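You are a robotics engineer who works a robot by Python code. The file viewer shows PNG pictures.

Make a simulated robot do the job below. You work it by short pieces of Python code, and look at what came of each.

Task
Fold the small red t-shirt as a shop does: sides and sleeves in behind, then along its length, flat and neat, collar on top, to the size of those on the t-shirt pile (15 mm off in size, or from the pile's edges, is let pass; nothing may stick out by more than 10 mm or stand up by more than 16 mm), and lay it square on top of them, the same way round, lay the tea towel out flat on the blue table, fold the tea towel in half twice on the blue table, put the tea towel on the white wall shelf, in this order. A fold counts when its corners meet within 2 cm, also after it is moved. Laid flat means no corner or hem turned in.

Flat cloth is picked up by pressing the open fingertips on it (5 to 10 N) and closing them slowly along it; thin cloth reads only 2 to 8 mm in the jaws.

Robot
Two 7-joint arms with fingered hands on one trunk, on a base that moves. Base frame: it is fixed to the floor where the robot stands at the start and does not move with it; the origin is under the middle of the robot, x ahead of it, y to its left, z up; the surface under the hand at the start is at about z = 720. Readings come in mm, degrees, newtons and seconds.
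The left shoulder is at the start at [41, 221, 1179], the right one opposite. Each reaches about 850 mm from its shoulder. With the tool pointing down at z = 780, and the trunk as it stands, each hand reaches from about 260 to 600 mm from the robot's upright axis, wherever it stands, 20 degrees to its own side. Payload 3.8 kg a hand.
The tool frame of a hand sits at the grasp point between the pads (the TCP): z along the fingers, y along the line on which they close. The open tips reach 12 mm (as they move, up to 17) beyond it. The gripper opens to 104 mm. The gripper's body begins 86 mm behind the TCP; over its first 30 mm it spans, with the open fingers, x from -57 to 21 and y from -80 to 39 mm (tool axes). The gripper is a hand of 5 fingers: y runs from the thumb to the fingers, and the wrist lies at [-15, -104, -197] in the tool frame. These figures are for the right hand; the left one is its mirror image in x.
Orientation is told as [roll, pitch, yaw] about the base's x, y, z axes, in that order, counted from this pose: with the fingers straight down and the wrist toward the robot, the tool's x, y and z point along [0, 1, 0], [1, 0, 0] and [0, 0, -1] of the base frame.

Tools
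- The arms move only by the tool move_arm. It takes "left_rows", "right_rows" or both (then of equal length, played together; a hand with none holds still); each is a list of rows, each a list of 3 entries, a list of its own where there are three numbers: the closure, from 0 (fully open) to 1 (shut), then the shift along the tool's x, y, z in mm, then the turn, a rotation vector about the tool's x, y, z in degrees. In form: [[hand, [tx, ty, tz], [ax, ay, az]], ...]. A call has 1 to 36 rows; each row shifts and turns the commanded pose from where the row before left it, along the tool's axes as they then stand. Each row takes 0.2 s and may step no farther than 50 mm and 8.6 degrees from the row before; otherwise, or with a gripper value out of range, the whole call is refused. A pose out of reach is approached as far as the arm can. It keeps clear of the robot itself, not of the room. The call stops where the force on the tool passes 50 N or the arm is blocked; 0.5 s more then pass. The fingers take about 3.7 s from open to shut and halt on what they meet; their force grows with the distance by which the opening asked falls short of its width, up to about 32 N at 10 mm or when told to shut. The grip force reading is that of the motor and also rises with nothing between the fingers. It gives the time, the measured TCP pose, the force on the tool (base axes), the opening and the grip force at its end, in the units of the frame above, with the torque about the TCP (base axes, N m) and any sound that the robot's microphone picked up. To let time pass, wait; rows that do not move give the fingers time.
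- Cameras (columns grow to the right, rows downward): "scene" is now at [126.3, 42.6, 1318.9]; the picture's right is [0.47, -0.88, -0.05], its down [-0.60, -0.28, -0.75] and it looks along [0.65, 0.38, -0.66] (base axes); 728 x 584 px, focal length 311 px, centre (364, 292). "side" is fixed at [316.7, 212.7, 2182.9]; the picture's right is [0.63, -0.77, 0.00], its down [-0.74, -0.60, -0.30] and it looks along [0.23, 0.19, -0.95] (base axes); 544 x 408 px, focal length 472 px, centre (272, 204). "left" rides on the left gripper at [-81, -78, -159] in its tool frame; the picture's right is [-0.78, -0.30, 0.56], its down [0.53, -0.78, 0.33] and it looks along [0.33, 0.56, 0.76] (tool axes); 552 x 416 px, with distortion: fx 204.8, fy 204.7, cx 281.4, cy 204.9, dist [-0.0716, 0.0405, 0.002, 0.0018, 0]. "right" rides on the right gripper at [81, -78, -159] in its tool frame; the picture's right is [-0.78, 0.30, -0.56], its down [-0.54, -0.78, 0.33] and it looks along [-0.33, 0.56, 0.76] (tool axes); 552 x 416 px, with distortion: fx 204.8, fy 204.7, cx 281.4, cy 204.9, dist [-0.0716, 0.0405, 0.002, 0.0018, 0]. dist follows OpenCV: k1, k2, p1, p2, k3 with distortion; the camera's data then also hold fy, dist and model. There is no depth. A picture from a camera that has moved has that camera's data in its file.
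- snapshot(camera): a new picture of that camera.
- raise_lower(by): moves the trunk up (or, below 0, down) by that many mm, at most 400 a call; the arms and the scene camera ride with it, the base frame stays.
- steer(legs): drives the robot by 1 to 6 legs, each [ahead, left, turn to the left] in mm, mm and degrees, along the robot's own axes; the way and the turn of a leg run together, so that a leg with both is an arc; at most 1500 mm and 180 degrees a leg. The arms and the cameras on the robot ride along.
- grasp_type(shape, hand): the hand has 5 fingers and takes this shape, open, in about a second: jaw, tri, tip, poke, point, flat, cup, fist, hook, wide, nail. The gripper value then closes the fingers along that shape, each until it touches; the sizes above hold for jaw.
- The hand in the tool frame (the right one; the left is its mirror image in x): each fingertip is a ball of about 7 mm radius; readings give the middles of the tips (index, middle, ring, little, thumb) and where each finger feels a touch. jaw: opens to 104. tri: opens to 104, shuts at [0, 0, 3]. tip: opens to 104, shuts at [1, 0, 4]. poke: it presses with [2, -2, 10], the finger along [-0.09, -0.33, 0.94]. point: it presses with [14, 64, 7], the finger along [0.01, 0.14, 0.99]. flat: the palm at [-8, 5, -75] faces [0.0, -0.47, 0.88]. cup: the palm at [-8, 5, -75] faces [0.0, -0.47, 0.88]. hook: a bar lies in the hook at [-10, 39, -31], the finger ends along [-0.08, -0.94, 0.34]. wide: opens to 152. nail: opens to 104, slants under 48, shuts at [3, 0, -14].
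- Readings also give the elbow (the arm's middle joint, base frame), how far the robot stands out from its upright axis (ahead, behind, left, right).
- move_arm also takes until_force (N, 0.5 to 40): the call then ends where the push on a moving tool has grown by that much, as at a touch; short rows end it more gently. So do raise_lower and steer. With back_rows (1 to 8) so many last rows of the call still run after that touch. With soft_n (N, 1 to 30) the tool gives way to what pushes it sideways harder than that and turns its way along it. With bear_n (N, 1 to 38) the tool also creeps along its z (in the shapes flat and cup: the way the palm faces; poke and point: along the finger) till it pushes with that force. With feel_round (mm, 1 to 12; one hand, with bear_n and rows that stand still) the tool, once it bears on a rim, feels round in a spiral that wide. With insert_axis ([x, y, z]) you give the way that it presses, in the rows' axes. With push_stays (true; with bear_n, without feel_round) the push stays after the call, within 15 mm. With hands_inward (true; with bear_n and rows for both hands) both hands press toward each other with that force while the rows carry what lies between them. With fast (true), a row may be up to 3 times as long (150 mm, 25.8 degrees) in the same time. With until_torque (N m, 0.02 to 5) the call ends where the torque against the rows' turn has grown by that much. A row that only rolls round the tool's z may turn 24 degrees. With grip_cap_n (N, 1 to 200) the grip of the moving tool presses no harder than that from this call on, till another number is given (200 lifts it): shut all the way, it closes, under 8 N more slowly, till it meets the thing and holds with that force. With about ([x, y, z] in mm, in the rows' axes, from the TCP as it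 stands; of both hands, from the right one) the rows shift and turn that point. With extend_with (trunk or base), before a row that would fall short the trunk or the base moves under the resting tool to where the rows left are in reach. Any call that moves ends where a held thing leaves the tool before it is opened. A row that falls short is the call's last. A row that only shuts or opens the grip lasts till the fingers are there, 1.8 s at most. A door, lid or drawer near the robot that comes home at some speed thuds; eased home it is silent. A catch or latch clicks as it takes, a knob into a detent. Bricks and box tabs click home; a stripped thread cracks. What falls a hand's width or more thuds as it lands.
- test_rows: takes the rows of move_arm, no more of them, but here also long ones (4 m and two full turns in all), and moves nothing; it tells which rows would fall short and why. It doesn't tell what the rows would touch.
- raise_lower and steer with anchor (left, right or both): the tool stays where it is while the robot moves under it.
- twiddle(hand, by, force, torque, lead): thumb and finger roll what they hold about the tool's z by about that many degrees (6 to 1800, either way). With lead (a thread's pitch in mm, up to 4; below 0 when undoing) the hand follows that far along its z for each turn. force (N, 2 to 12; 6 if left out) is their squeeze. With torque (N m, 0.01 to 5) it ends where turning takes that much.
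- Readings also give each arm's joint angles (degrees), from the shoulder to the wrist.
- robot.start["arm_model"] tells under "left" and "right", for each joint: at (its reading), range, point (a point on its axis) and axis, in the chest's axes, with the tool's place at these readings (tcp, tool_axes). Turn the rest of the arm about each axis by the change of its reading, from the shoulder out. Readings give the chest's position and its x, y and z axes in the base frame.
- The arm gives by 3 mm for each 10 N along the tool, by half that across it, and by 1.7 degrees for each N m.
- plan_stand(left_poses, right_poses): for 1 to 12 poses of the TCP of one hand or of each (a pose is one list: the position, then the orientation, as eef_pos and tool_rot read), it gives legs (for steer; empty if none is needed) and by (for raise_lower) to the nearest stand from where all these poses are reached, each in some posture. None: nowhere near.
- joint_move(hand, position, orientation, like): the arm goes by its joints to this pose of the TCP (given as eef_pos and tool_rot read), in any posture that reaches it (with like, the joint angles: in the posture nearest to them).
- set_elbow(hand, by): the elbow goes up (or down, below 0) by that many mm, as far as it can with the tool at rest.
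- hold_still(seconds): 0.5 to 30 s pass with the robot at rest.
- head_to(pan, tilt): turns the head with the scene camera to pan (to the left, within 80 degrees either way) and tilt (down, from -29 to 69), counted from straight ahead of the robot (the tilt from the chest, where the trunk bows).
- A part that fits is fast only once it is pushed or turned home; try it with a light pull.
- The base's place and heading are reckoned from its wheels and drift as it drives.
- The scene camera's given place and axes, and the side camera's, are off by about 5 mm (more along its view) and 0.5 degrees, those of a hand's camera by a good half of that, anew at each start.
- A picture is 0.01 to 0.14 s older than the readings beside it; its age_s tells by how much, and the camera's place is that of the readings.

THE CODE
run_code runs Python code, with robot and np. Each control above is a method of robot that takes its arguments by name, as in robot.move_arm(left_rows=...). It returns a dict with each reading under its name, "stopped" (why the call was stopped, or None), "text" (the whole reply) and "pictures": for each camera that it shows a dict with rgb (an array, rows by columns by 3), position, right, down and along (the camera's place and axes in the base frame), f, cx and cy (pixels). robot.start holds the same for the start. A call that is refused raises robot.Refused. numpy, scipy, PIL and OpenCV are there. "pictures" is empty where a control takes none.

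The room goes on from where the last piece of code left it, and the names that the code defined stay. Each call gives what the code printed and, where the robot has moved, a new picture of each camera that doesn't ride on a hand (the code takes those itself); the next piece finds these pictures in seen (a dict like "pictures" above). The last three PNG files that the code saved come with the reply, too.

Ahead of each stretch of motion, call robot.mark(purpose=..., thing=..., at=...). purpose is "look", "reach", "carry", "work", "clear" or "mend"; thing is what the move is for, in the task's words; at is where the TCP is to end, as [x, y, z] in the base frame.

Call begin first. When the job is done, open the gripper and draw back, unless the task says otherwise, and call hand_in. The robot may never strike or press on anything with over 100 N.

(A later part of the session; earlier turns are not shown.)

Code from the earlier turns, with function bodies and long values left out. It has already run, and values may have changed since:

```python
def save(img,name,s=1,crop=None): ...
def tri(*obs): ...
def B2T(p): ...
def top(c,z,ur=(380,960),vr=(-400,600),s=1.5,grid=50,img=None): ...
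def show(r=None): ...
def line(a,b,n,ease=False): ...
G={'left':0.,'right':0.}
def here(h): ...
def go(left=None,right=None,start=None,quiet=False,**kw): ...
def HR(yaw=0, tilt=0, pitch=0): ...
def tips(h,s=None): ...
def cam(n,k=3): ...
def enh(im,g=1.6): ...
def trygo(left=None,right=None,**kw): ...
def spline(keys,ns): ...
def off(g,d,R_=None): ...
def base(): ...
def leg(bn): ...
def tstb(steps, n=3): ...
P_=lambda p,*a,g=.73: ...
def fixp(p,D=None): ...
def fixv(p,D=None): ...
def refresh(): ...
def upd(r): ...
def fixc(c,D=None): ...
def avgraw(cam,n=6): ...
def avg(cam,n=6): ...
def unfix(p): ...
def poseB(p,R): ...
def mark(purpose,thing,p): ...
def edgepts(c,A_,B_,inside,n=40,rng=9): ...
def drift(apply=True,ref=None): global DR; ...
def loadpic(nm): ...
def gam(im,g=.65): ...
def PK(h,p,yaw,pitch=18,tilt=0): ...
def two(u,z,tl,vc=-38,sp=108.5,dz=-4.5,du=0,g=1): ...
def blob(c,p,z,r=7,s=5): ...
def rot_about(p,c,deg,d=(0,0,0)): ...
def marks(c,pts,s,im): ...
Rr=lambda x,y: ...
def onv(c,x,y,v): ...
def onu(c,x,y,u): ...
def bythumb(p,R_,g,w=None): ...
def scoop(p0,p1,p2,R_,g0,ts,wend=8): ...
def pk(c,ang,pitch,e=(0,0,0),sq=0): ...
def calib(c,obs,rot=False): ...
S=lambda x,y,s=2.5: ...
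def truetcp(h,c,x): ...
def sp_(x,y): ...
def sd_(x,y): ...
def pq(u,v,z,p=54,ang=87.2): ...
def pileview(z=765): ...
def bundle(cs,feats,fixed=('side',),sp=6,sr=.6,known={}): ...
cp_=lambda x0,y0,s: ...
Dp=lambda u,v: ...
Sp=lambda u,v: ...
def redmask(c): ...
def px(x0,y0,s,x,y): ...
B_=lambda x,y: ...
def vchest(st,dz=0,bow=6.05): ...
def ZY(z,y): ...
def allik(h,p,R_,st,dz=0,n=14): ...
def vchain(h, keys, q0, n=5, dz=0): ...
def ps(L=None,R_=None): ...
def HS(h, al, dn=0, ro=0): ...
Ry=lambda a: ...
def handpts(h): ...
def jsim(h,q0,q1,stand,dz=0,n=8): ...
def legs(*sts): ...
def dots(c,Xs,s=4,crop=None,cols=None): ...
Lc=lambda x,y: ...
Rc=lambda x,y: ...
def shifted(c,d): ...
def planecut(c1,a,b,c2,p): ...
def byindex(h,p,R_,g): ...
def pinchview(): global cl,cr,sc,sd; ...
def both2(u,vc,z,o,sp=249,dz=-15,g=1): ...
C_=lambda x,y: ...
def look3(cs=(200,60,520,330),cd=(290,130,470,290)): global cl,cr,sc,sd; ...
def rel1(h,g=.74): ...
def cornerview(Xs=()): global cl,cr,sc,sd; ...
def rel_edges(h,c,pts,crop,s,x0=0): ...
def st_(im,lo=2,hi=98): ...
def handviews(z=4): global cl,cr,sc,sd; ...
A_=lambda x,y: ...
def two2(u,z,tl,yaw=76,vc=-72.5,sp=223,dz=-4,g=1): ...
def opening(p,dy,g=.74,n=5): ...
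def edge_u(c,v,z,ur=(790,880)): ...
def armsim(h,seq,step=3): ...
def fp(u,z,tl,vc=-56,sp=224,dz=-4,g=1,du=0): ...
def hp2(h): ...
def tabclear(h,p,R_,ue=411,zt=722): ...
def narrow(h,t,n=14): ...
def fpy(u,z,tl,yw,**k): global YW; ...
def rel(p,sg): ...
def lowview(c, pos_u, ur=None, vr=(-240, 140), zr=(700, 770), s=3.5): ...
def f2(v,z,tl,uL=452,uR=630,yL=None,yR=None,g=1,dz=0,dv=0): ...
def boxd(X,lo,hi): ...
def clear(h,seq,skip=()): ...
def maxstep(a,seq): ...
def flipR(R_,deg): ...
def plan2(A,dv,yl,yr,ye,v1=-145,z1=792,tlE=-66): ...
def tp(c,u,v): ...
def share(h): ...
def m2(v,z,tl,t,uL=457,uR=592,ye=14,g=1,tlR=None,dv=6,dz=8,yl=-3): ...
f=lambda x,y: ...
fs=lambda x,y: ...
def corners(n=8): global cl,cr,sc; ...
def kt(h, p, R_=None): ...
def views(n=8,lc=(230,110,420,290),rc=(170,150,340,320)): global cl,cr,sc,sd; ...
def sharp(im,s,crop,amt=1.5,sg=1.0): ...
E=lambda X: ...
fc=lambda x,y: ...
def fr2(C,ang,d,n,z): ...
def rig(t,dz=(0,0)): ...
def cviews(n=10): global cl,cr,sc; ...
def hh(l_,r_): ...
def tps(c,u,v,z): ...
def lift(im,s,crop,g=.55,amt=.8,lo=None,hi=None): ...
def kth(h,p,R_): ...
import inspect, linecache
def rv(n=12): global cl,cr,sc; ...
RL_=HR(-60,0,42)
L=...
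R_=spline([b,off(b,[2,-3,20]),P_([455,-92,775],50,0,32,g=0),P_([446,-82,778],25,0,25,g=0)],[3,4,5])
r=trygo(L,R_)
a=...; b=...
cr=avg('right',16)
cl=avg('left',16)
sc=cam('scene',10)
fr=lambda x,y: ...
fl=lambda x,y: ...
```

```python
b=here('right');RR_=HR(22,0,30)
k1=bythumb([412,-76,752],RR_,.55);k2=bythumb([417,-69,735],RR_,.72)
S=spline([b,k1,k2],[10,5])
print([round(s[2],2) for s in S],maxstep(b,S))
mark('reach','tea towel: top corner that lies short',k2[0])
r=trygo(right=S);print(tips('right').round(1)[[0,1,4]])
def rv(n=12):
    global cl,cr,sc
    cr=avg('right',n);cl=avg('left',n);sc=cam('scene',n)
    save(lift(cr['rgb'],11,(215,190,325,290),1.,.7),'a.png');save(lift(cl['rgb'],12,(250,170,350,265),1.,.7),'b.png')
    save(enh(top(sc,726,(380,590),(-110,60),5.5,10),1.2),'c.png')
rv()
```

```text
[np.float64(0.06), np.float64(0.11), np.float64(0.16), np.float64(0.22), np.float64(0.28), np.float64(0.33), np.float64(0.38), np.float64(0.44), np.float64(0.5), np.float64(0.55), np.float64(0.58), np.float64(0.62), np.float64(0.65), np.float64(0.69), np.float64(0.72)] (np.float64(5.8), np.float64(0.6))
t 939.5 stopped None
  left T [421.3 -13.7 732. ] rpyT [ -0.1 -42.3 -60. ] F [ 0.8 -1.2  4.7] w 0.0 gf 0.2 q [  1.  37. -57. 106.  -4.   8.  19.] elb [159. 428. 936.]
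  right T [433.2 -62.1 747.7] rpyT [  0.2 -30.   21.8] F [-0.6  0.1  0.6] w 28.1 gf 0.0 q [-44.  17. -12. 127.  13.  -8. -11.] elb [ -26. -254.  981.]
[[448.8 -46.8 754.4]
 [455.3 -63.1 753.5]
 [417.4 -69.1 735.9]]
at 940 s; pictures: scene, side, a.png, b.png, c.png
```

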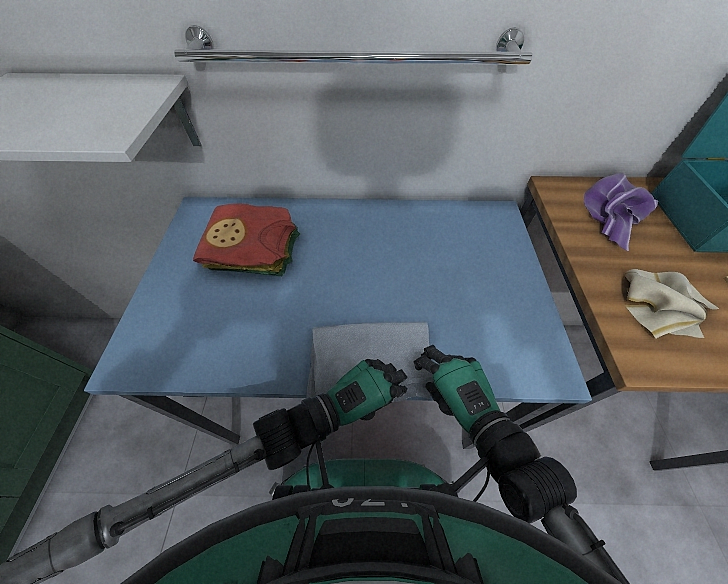

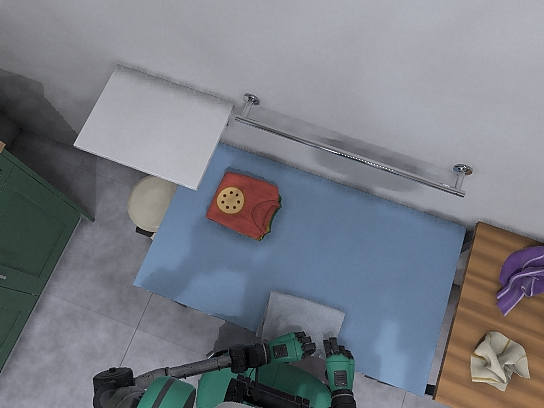

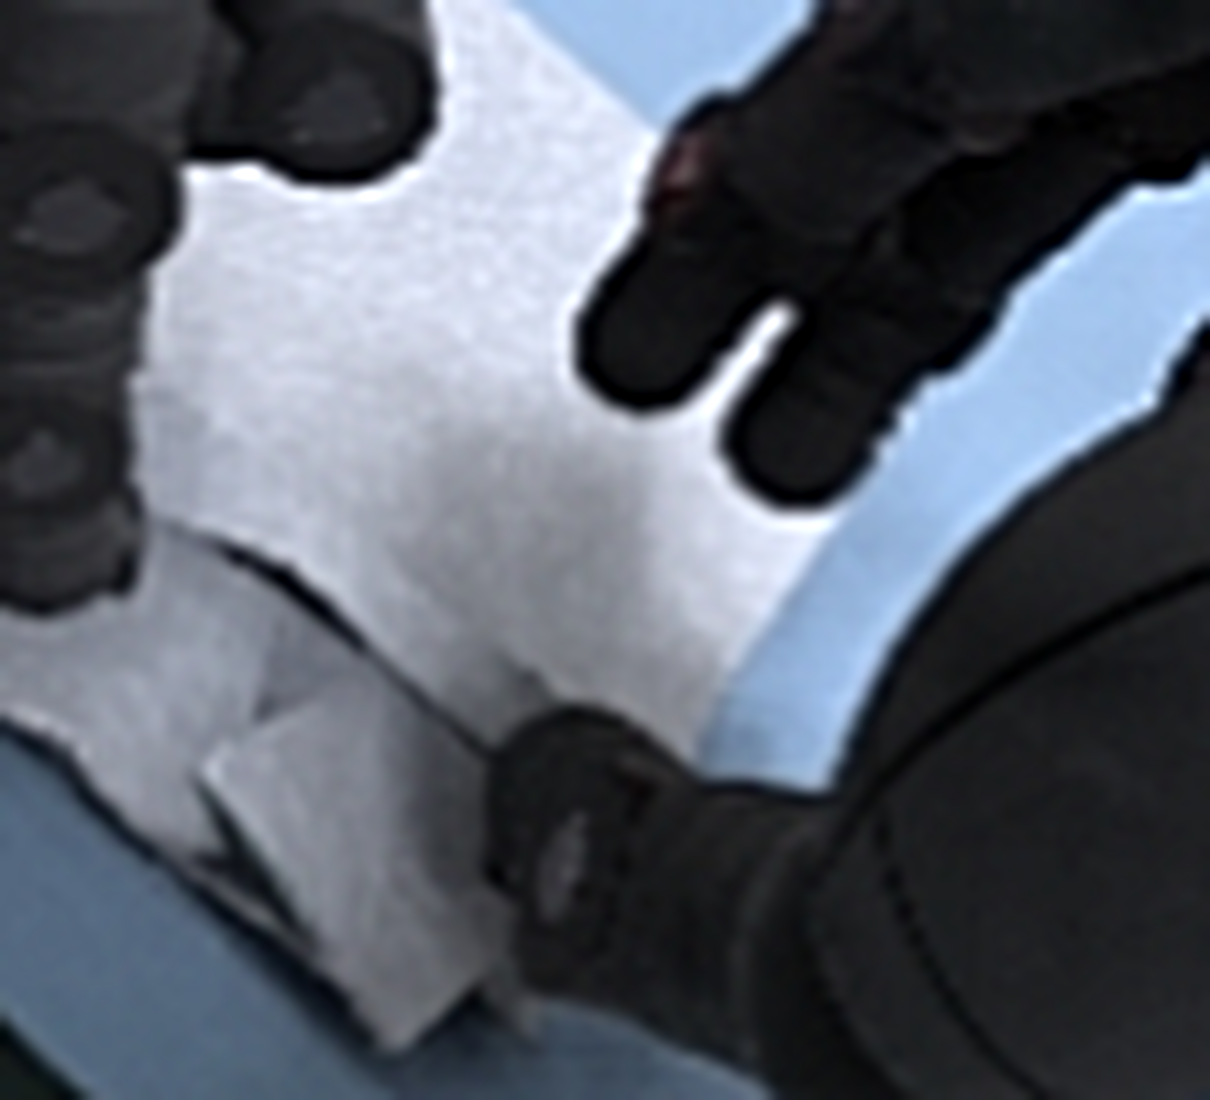

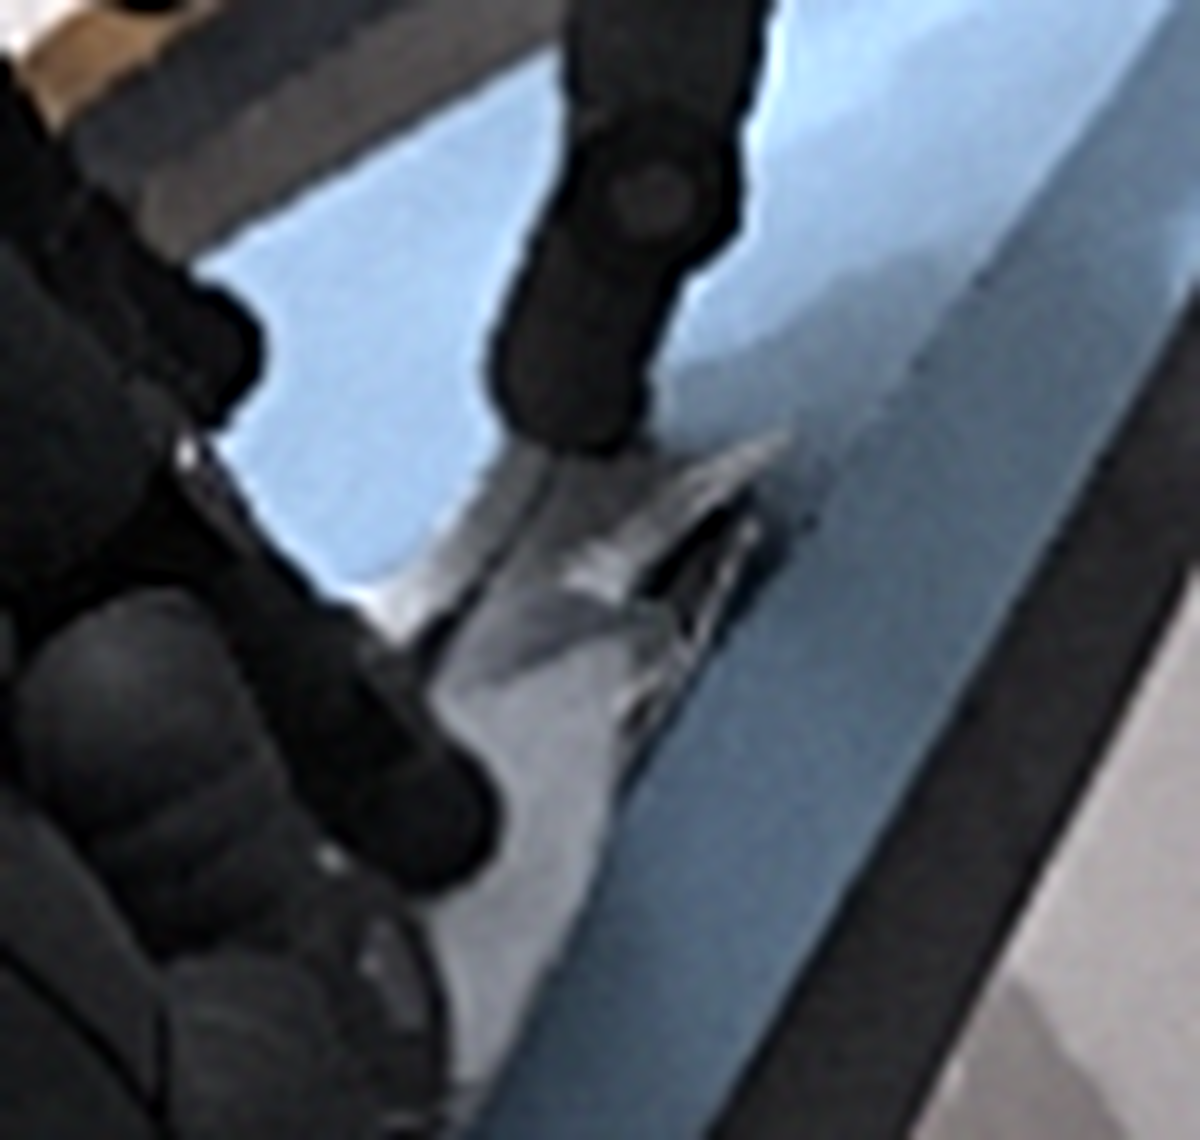

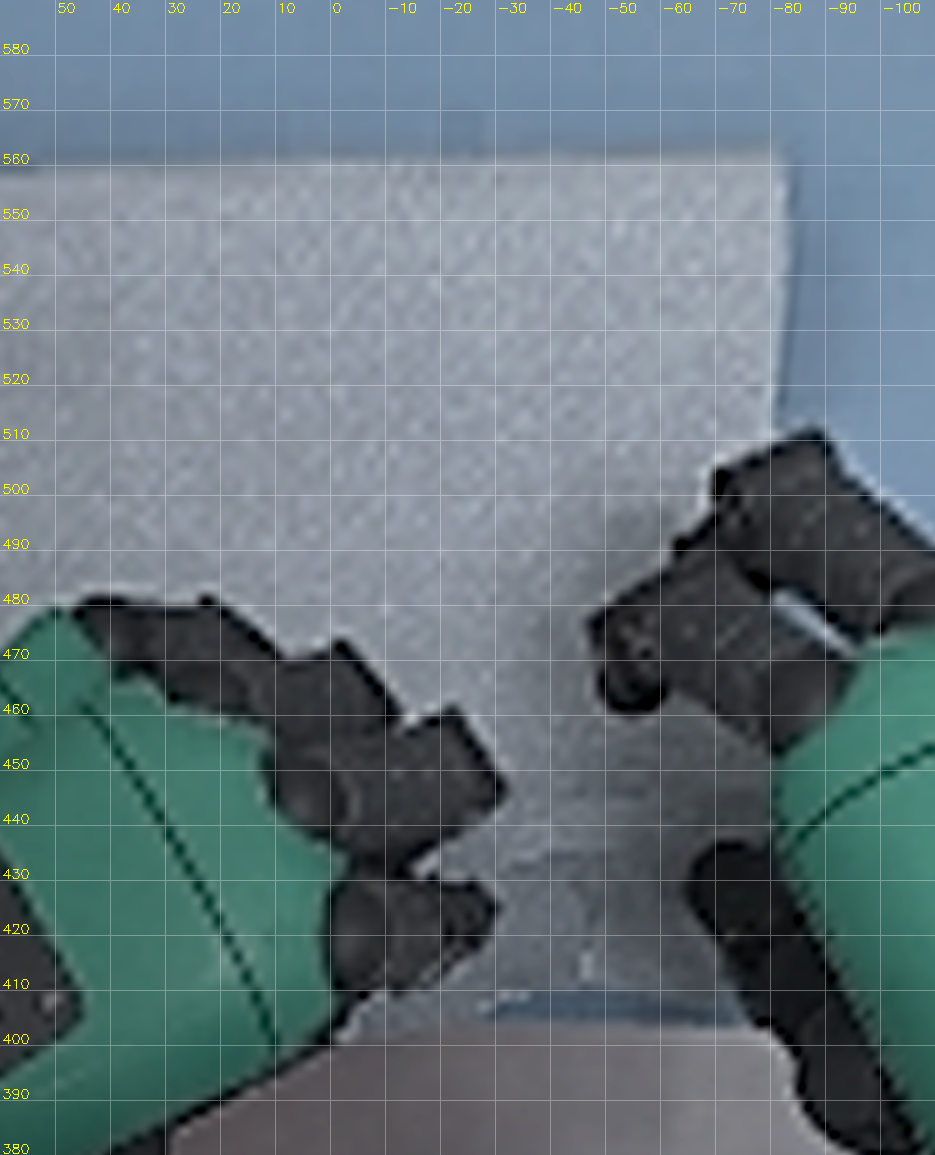

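```python
b=here('right')
S=spline([b,bythumb([410,-68,735],RR_,.72),bythumb([409,-68,731],RR_,.72)],[2,2])
r=trygo(right=S);print(tips('right').round(1)[[0,1,4]])
def rv(n=16):
    global cl,cr,sc
    cr=avg('right',n);cl=avg('left',n);sc=cam('scene',n)
    save(lift(cr['rgb'],14,(220,210,305,290),.8,.7),'a.png');save(lift(cl['rgb'],16,(265,180,335,245),.8,.7),'b.png')
    save(enh(top(sc,726,(380,590),(-110,60),5.5,10),1.2),'c.png')
rv()
```

```text
t 940.8 stopped None
  left T [421.4 -13.8 732.1] rpyT [ -0.1 -42.4 -60. ] F [ 1.1 -1.3  4.7] w 0.0 gf 0.1 q [  1.  37. -57. 106.  -4.   8.  19.] elb [159. 428. 936.]
  right T [425.2 -61.7 743.8] rpyT [  0.  -30.4  22. ] F [-0.4  0.6  0.4] w 29.6 gf 0.0 q [-45.  17. -12. 126.  12.  -6. -11.] elb [ -30. -255.  985.]
[[441.5 -46.7 751.6]
 [448.1 -62.3 750.8]
 [409.1 -68.4 729.5]]
at 941 s; pictures: scene, side, a.png, b.png, c.png
```

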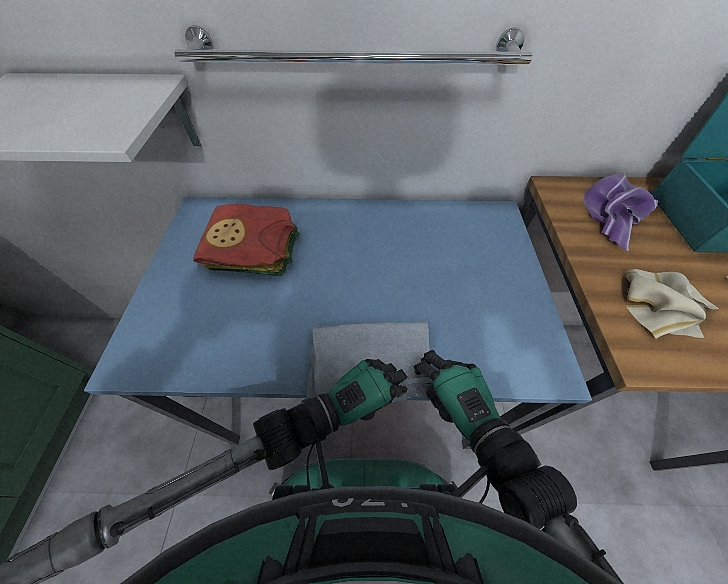

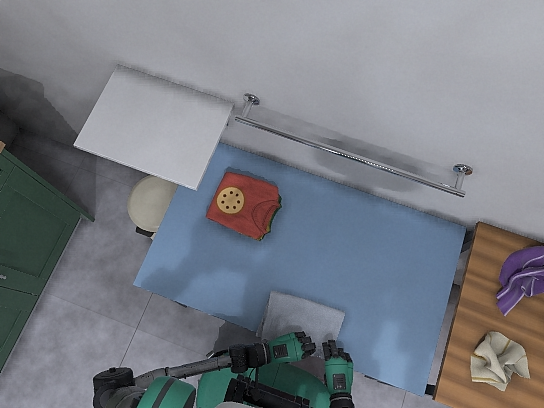

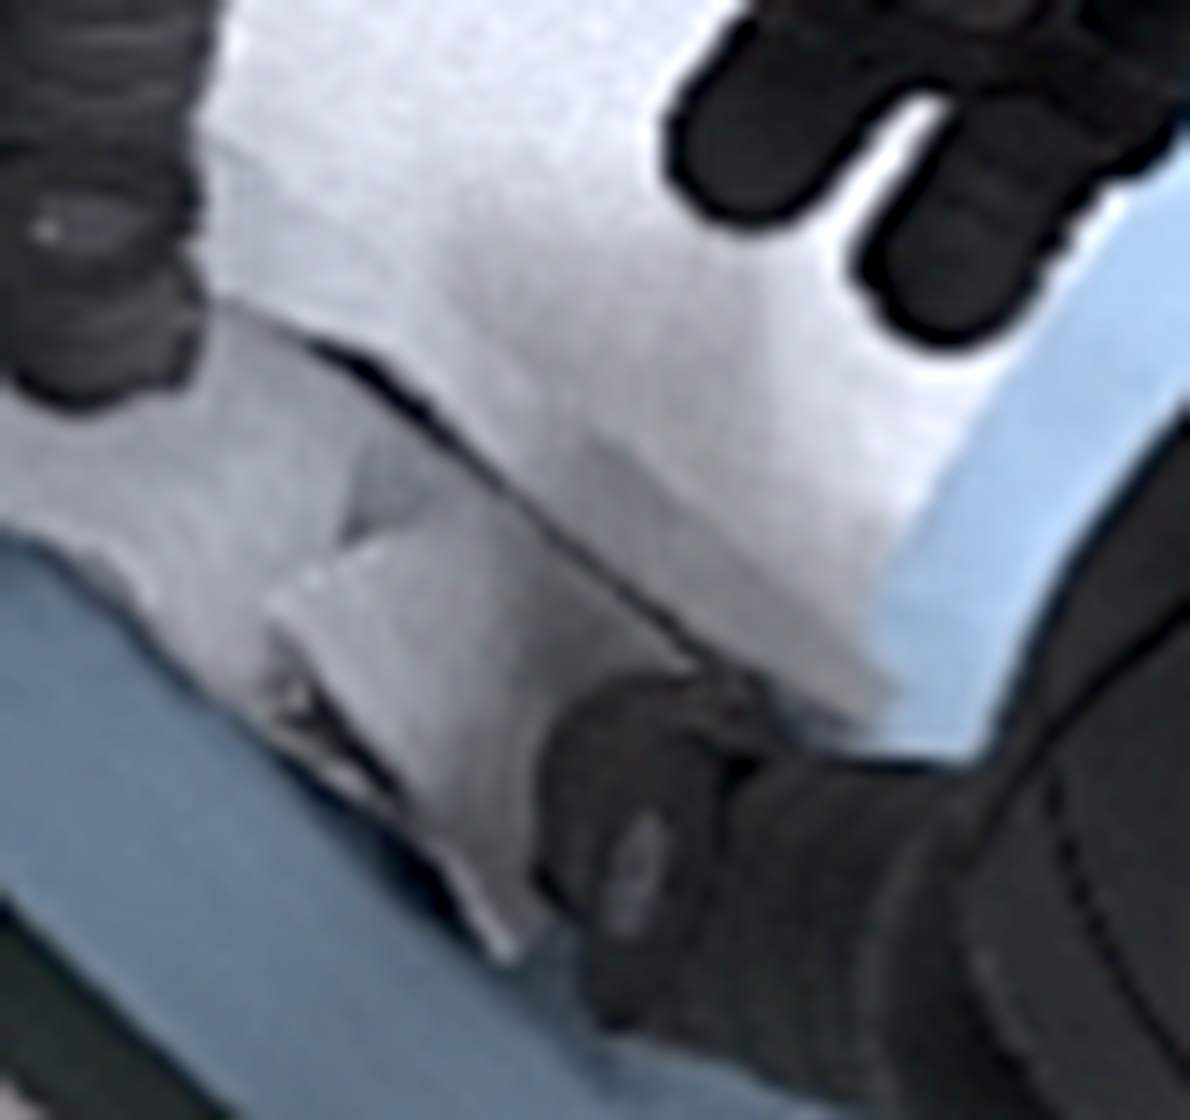

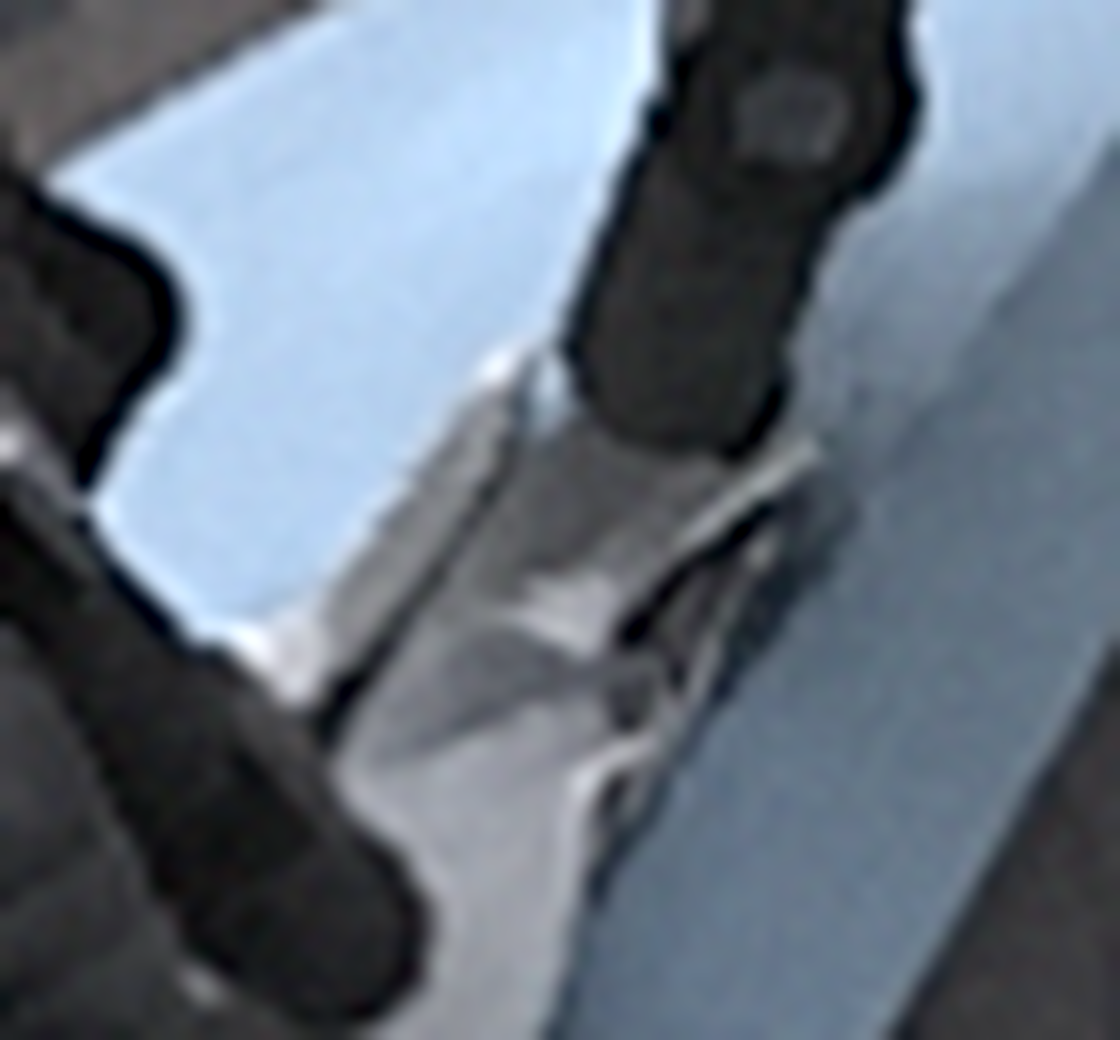

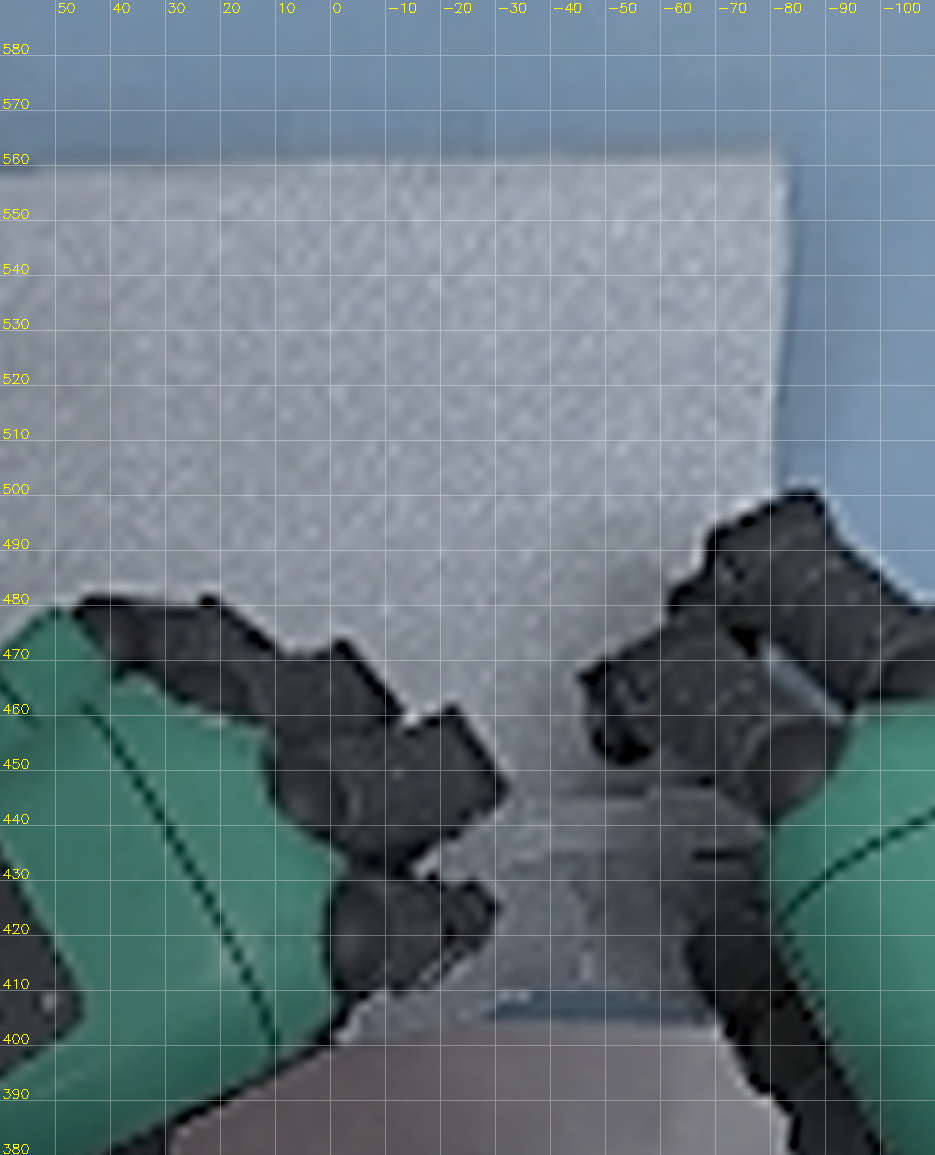

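```python
b=here('right')
S=spline([b,off(b,[2,1,-2.5]),off(b,[7,2,-3])],[2,2])
r=trygo(right=S+[S[-1]]);print(tips('right').round(1)[[0,1,4]])
rv()
```

```text
t 941.8 stopped None
  left T [421.4 -13.8 732.1] rpyT [ -0.1 -42.4 -60. ] F [ 1.  -1.5  4.9] w 0.0 gf 0.0 q [  1.  37. -57. 106.  -4.   8.  19.] elb [159. 428. 936.]
  right T [431.9 -59.6 740.3] rpyT [  0.  -30.4  22. ] F [-0.5  0.5  0.5] w 29.6 gf 0.1 q [-44.  17. -12. 125.  12.  -6. -11.] elb [ -25. -252.  979.]
[[448.2 -44.6 748.1]
 [454.9 -60.2 747.3]
 [415.8 -66.3 726. ]]
at 942 s; pictures: scene, side, a.png, b.png, c.png
```

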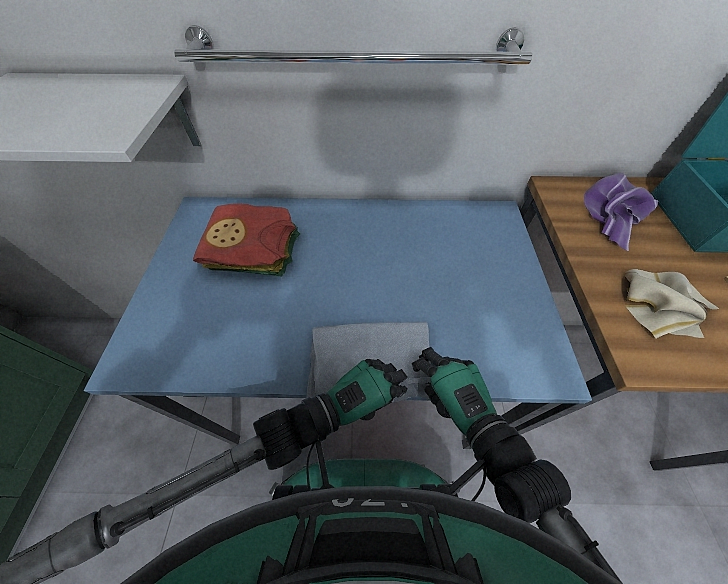

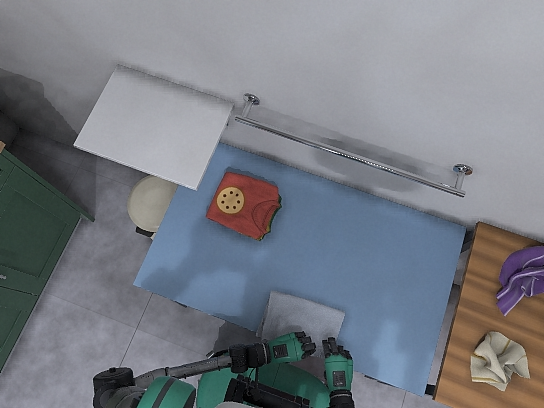

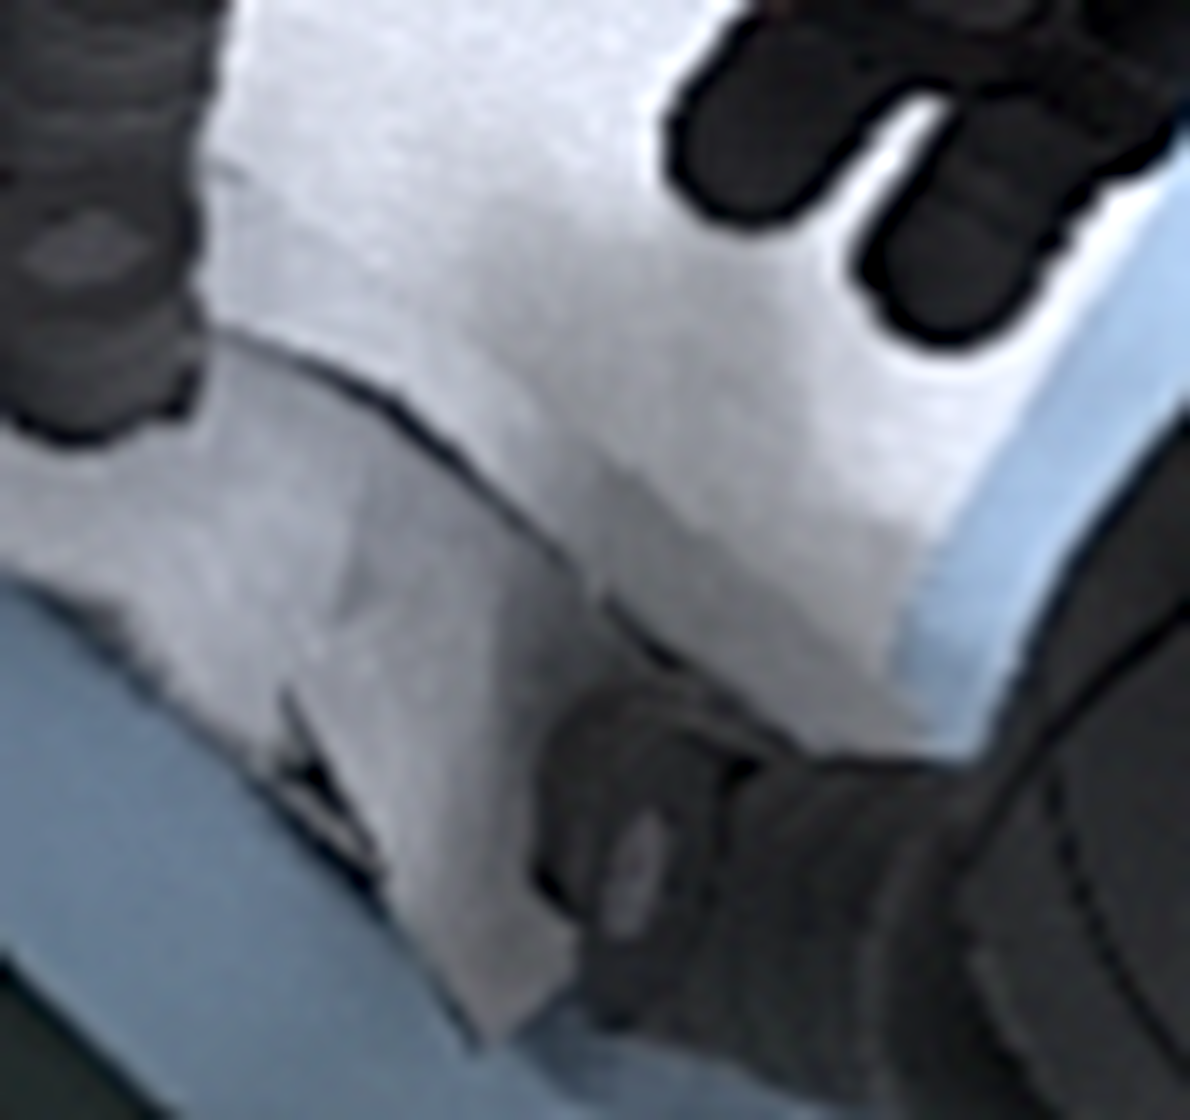

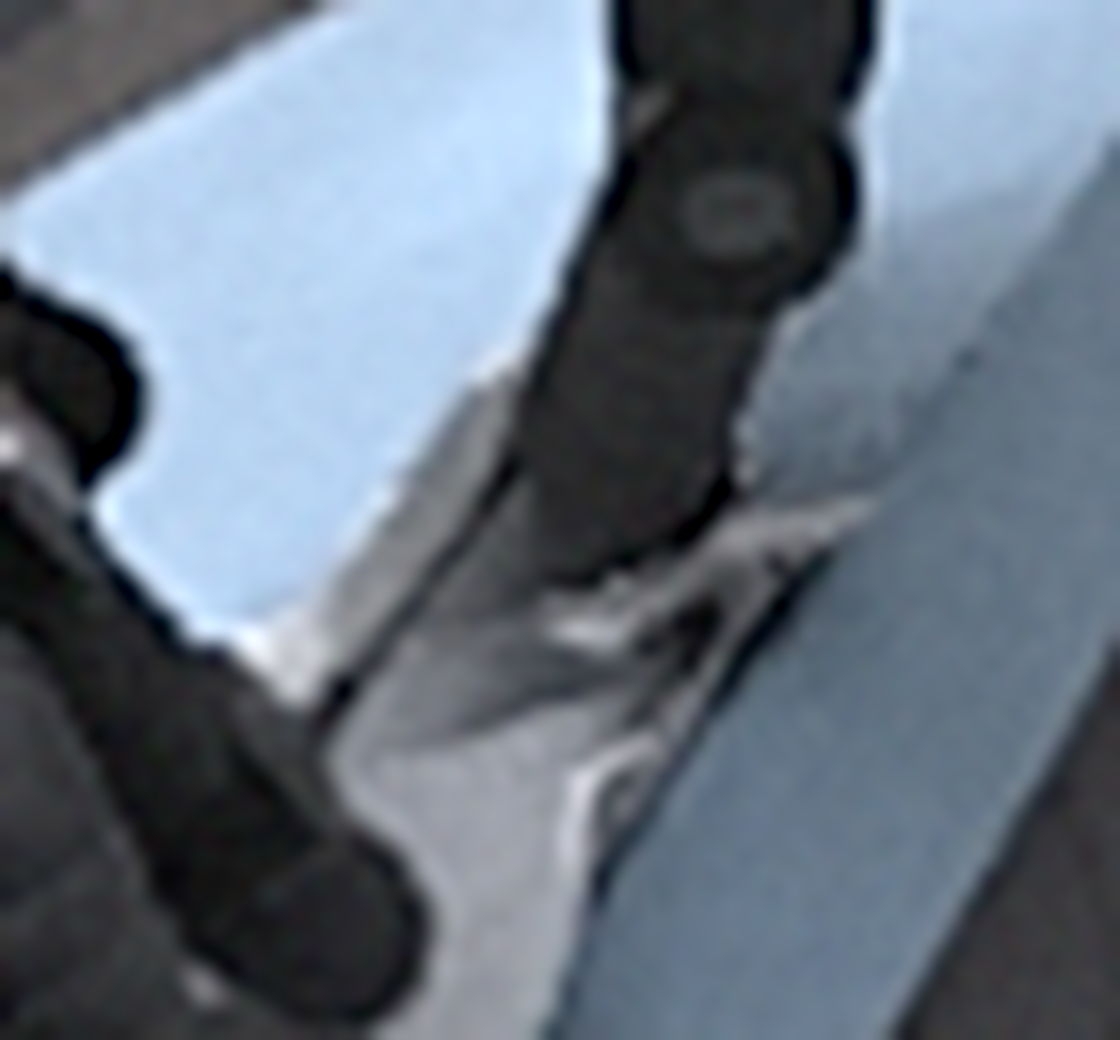

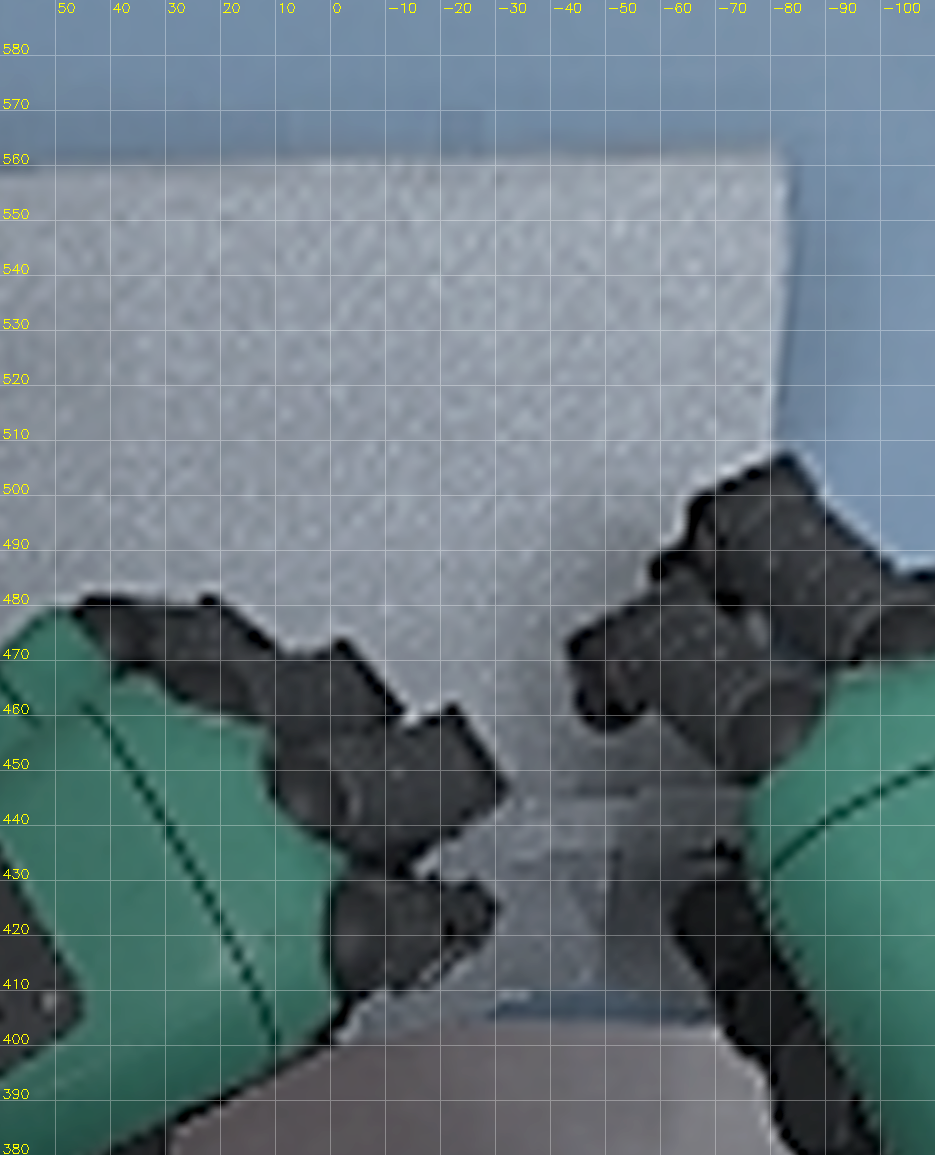

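```python
b=here('right')
S=line(b,off(b,[7.5,0,-.6]),3)
r=trygo(right=S+[S[-1]]);print(tips('right').round(1)[[0,1,4]])
rv()
```

```text
t 942.7 stopped None
  left T [421.5 -13.8 732.1] rpyT [ -0.1 -42.4 -60. ] F [ 1.  -1.5  4.7] w 0.0 gf 0.0 q [  1.  37. -57. 106.  -4.   8.  19.] elb [159. 428. 936.]
  right T [439.3 -59.4 740.4] rpyT [  0.  -30.4  21.9] F [-0.9  0.5  0.4] w 29.6 gf 0.1 q [-42.  17. -12. 125.  13.  -7. -11.] elb [ -20. -251.  974.]
[[455.7 -44.4 748.2]
 [462.3 -60.1 747.4]
 [423.2 -66.1 726.1]]
at 943 s; pictures: scene, side, a.png, b.png, c.png
```

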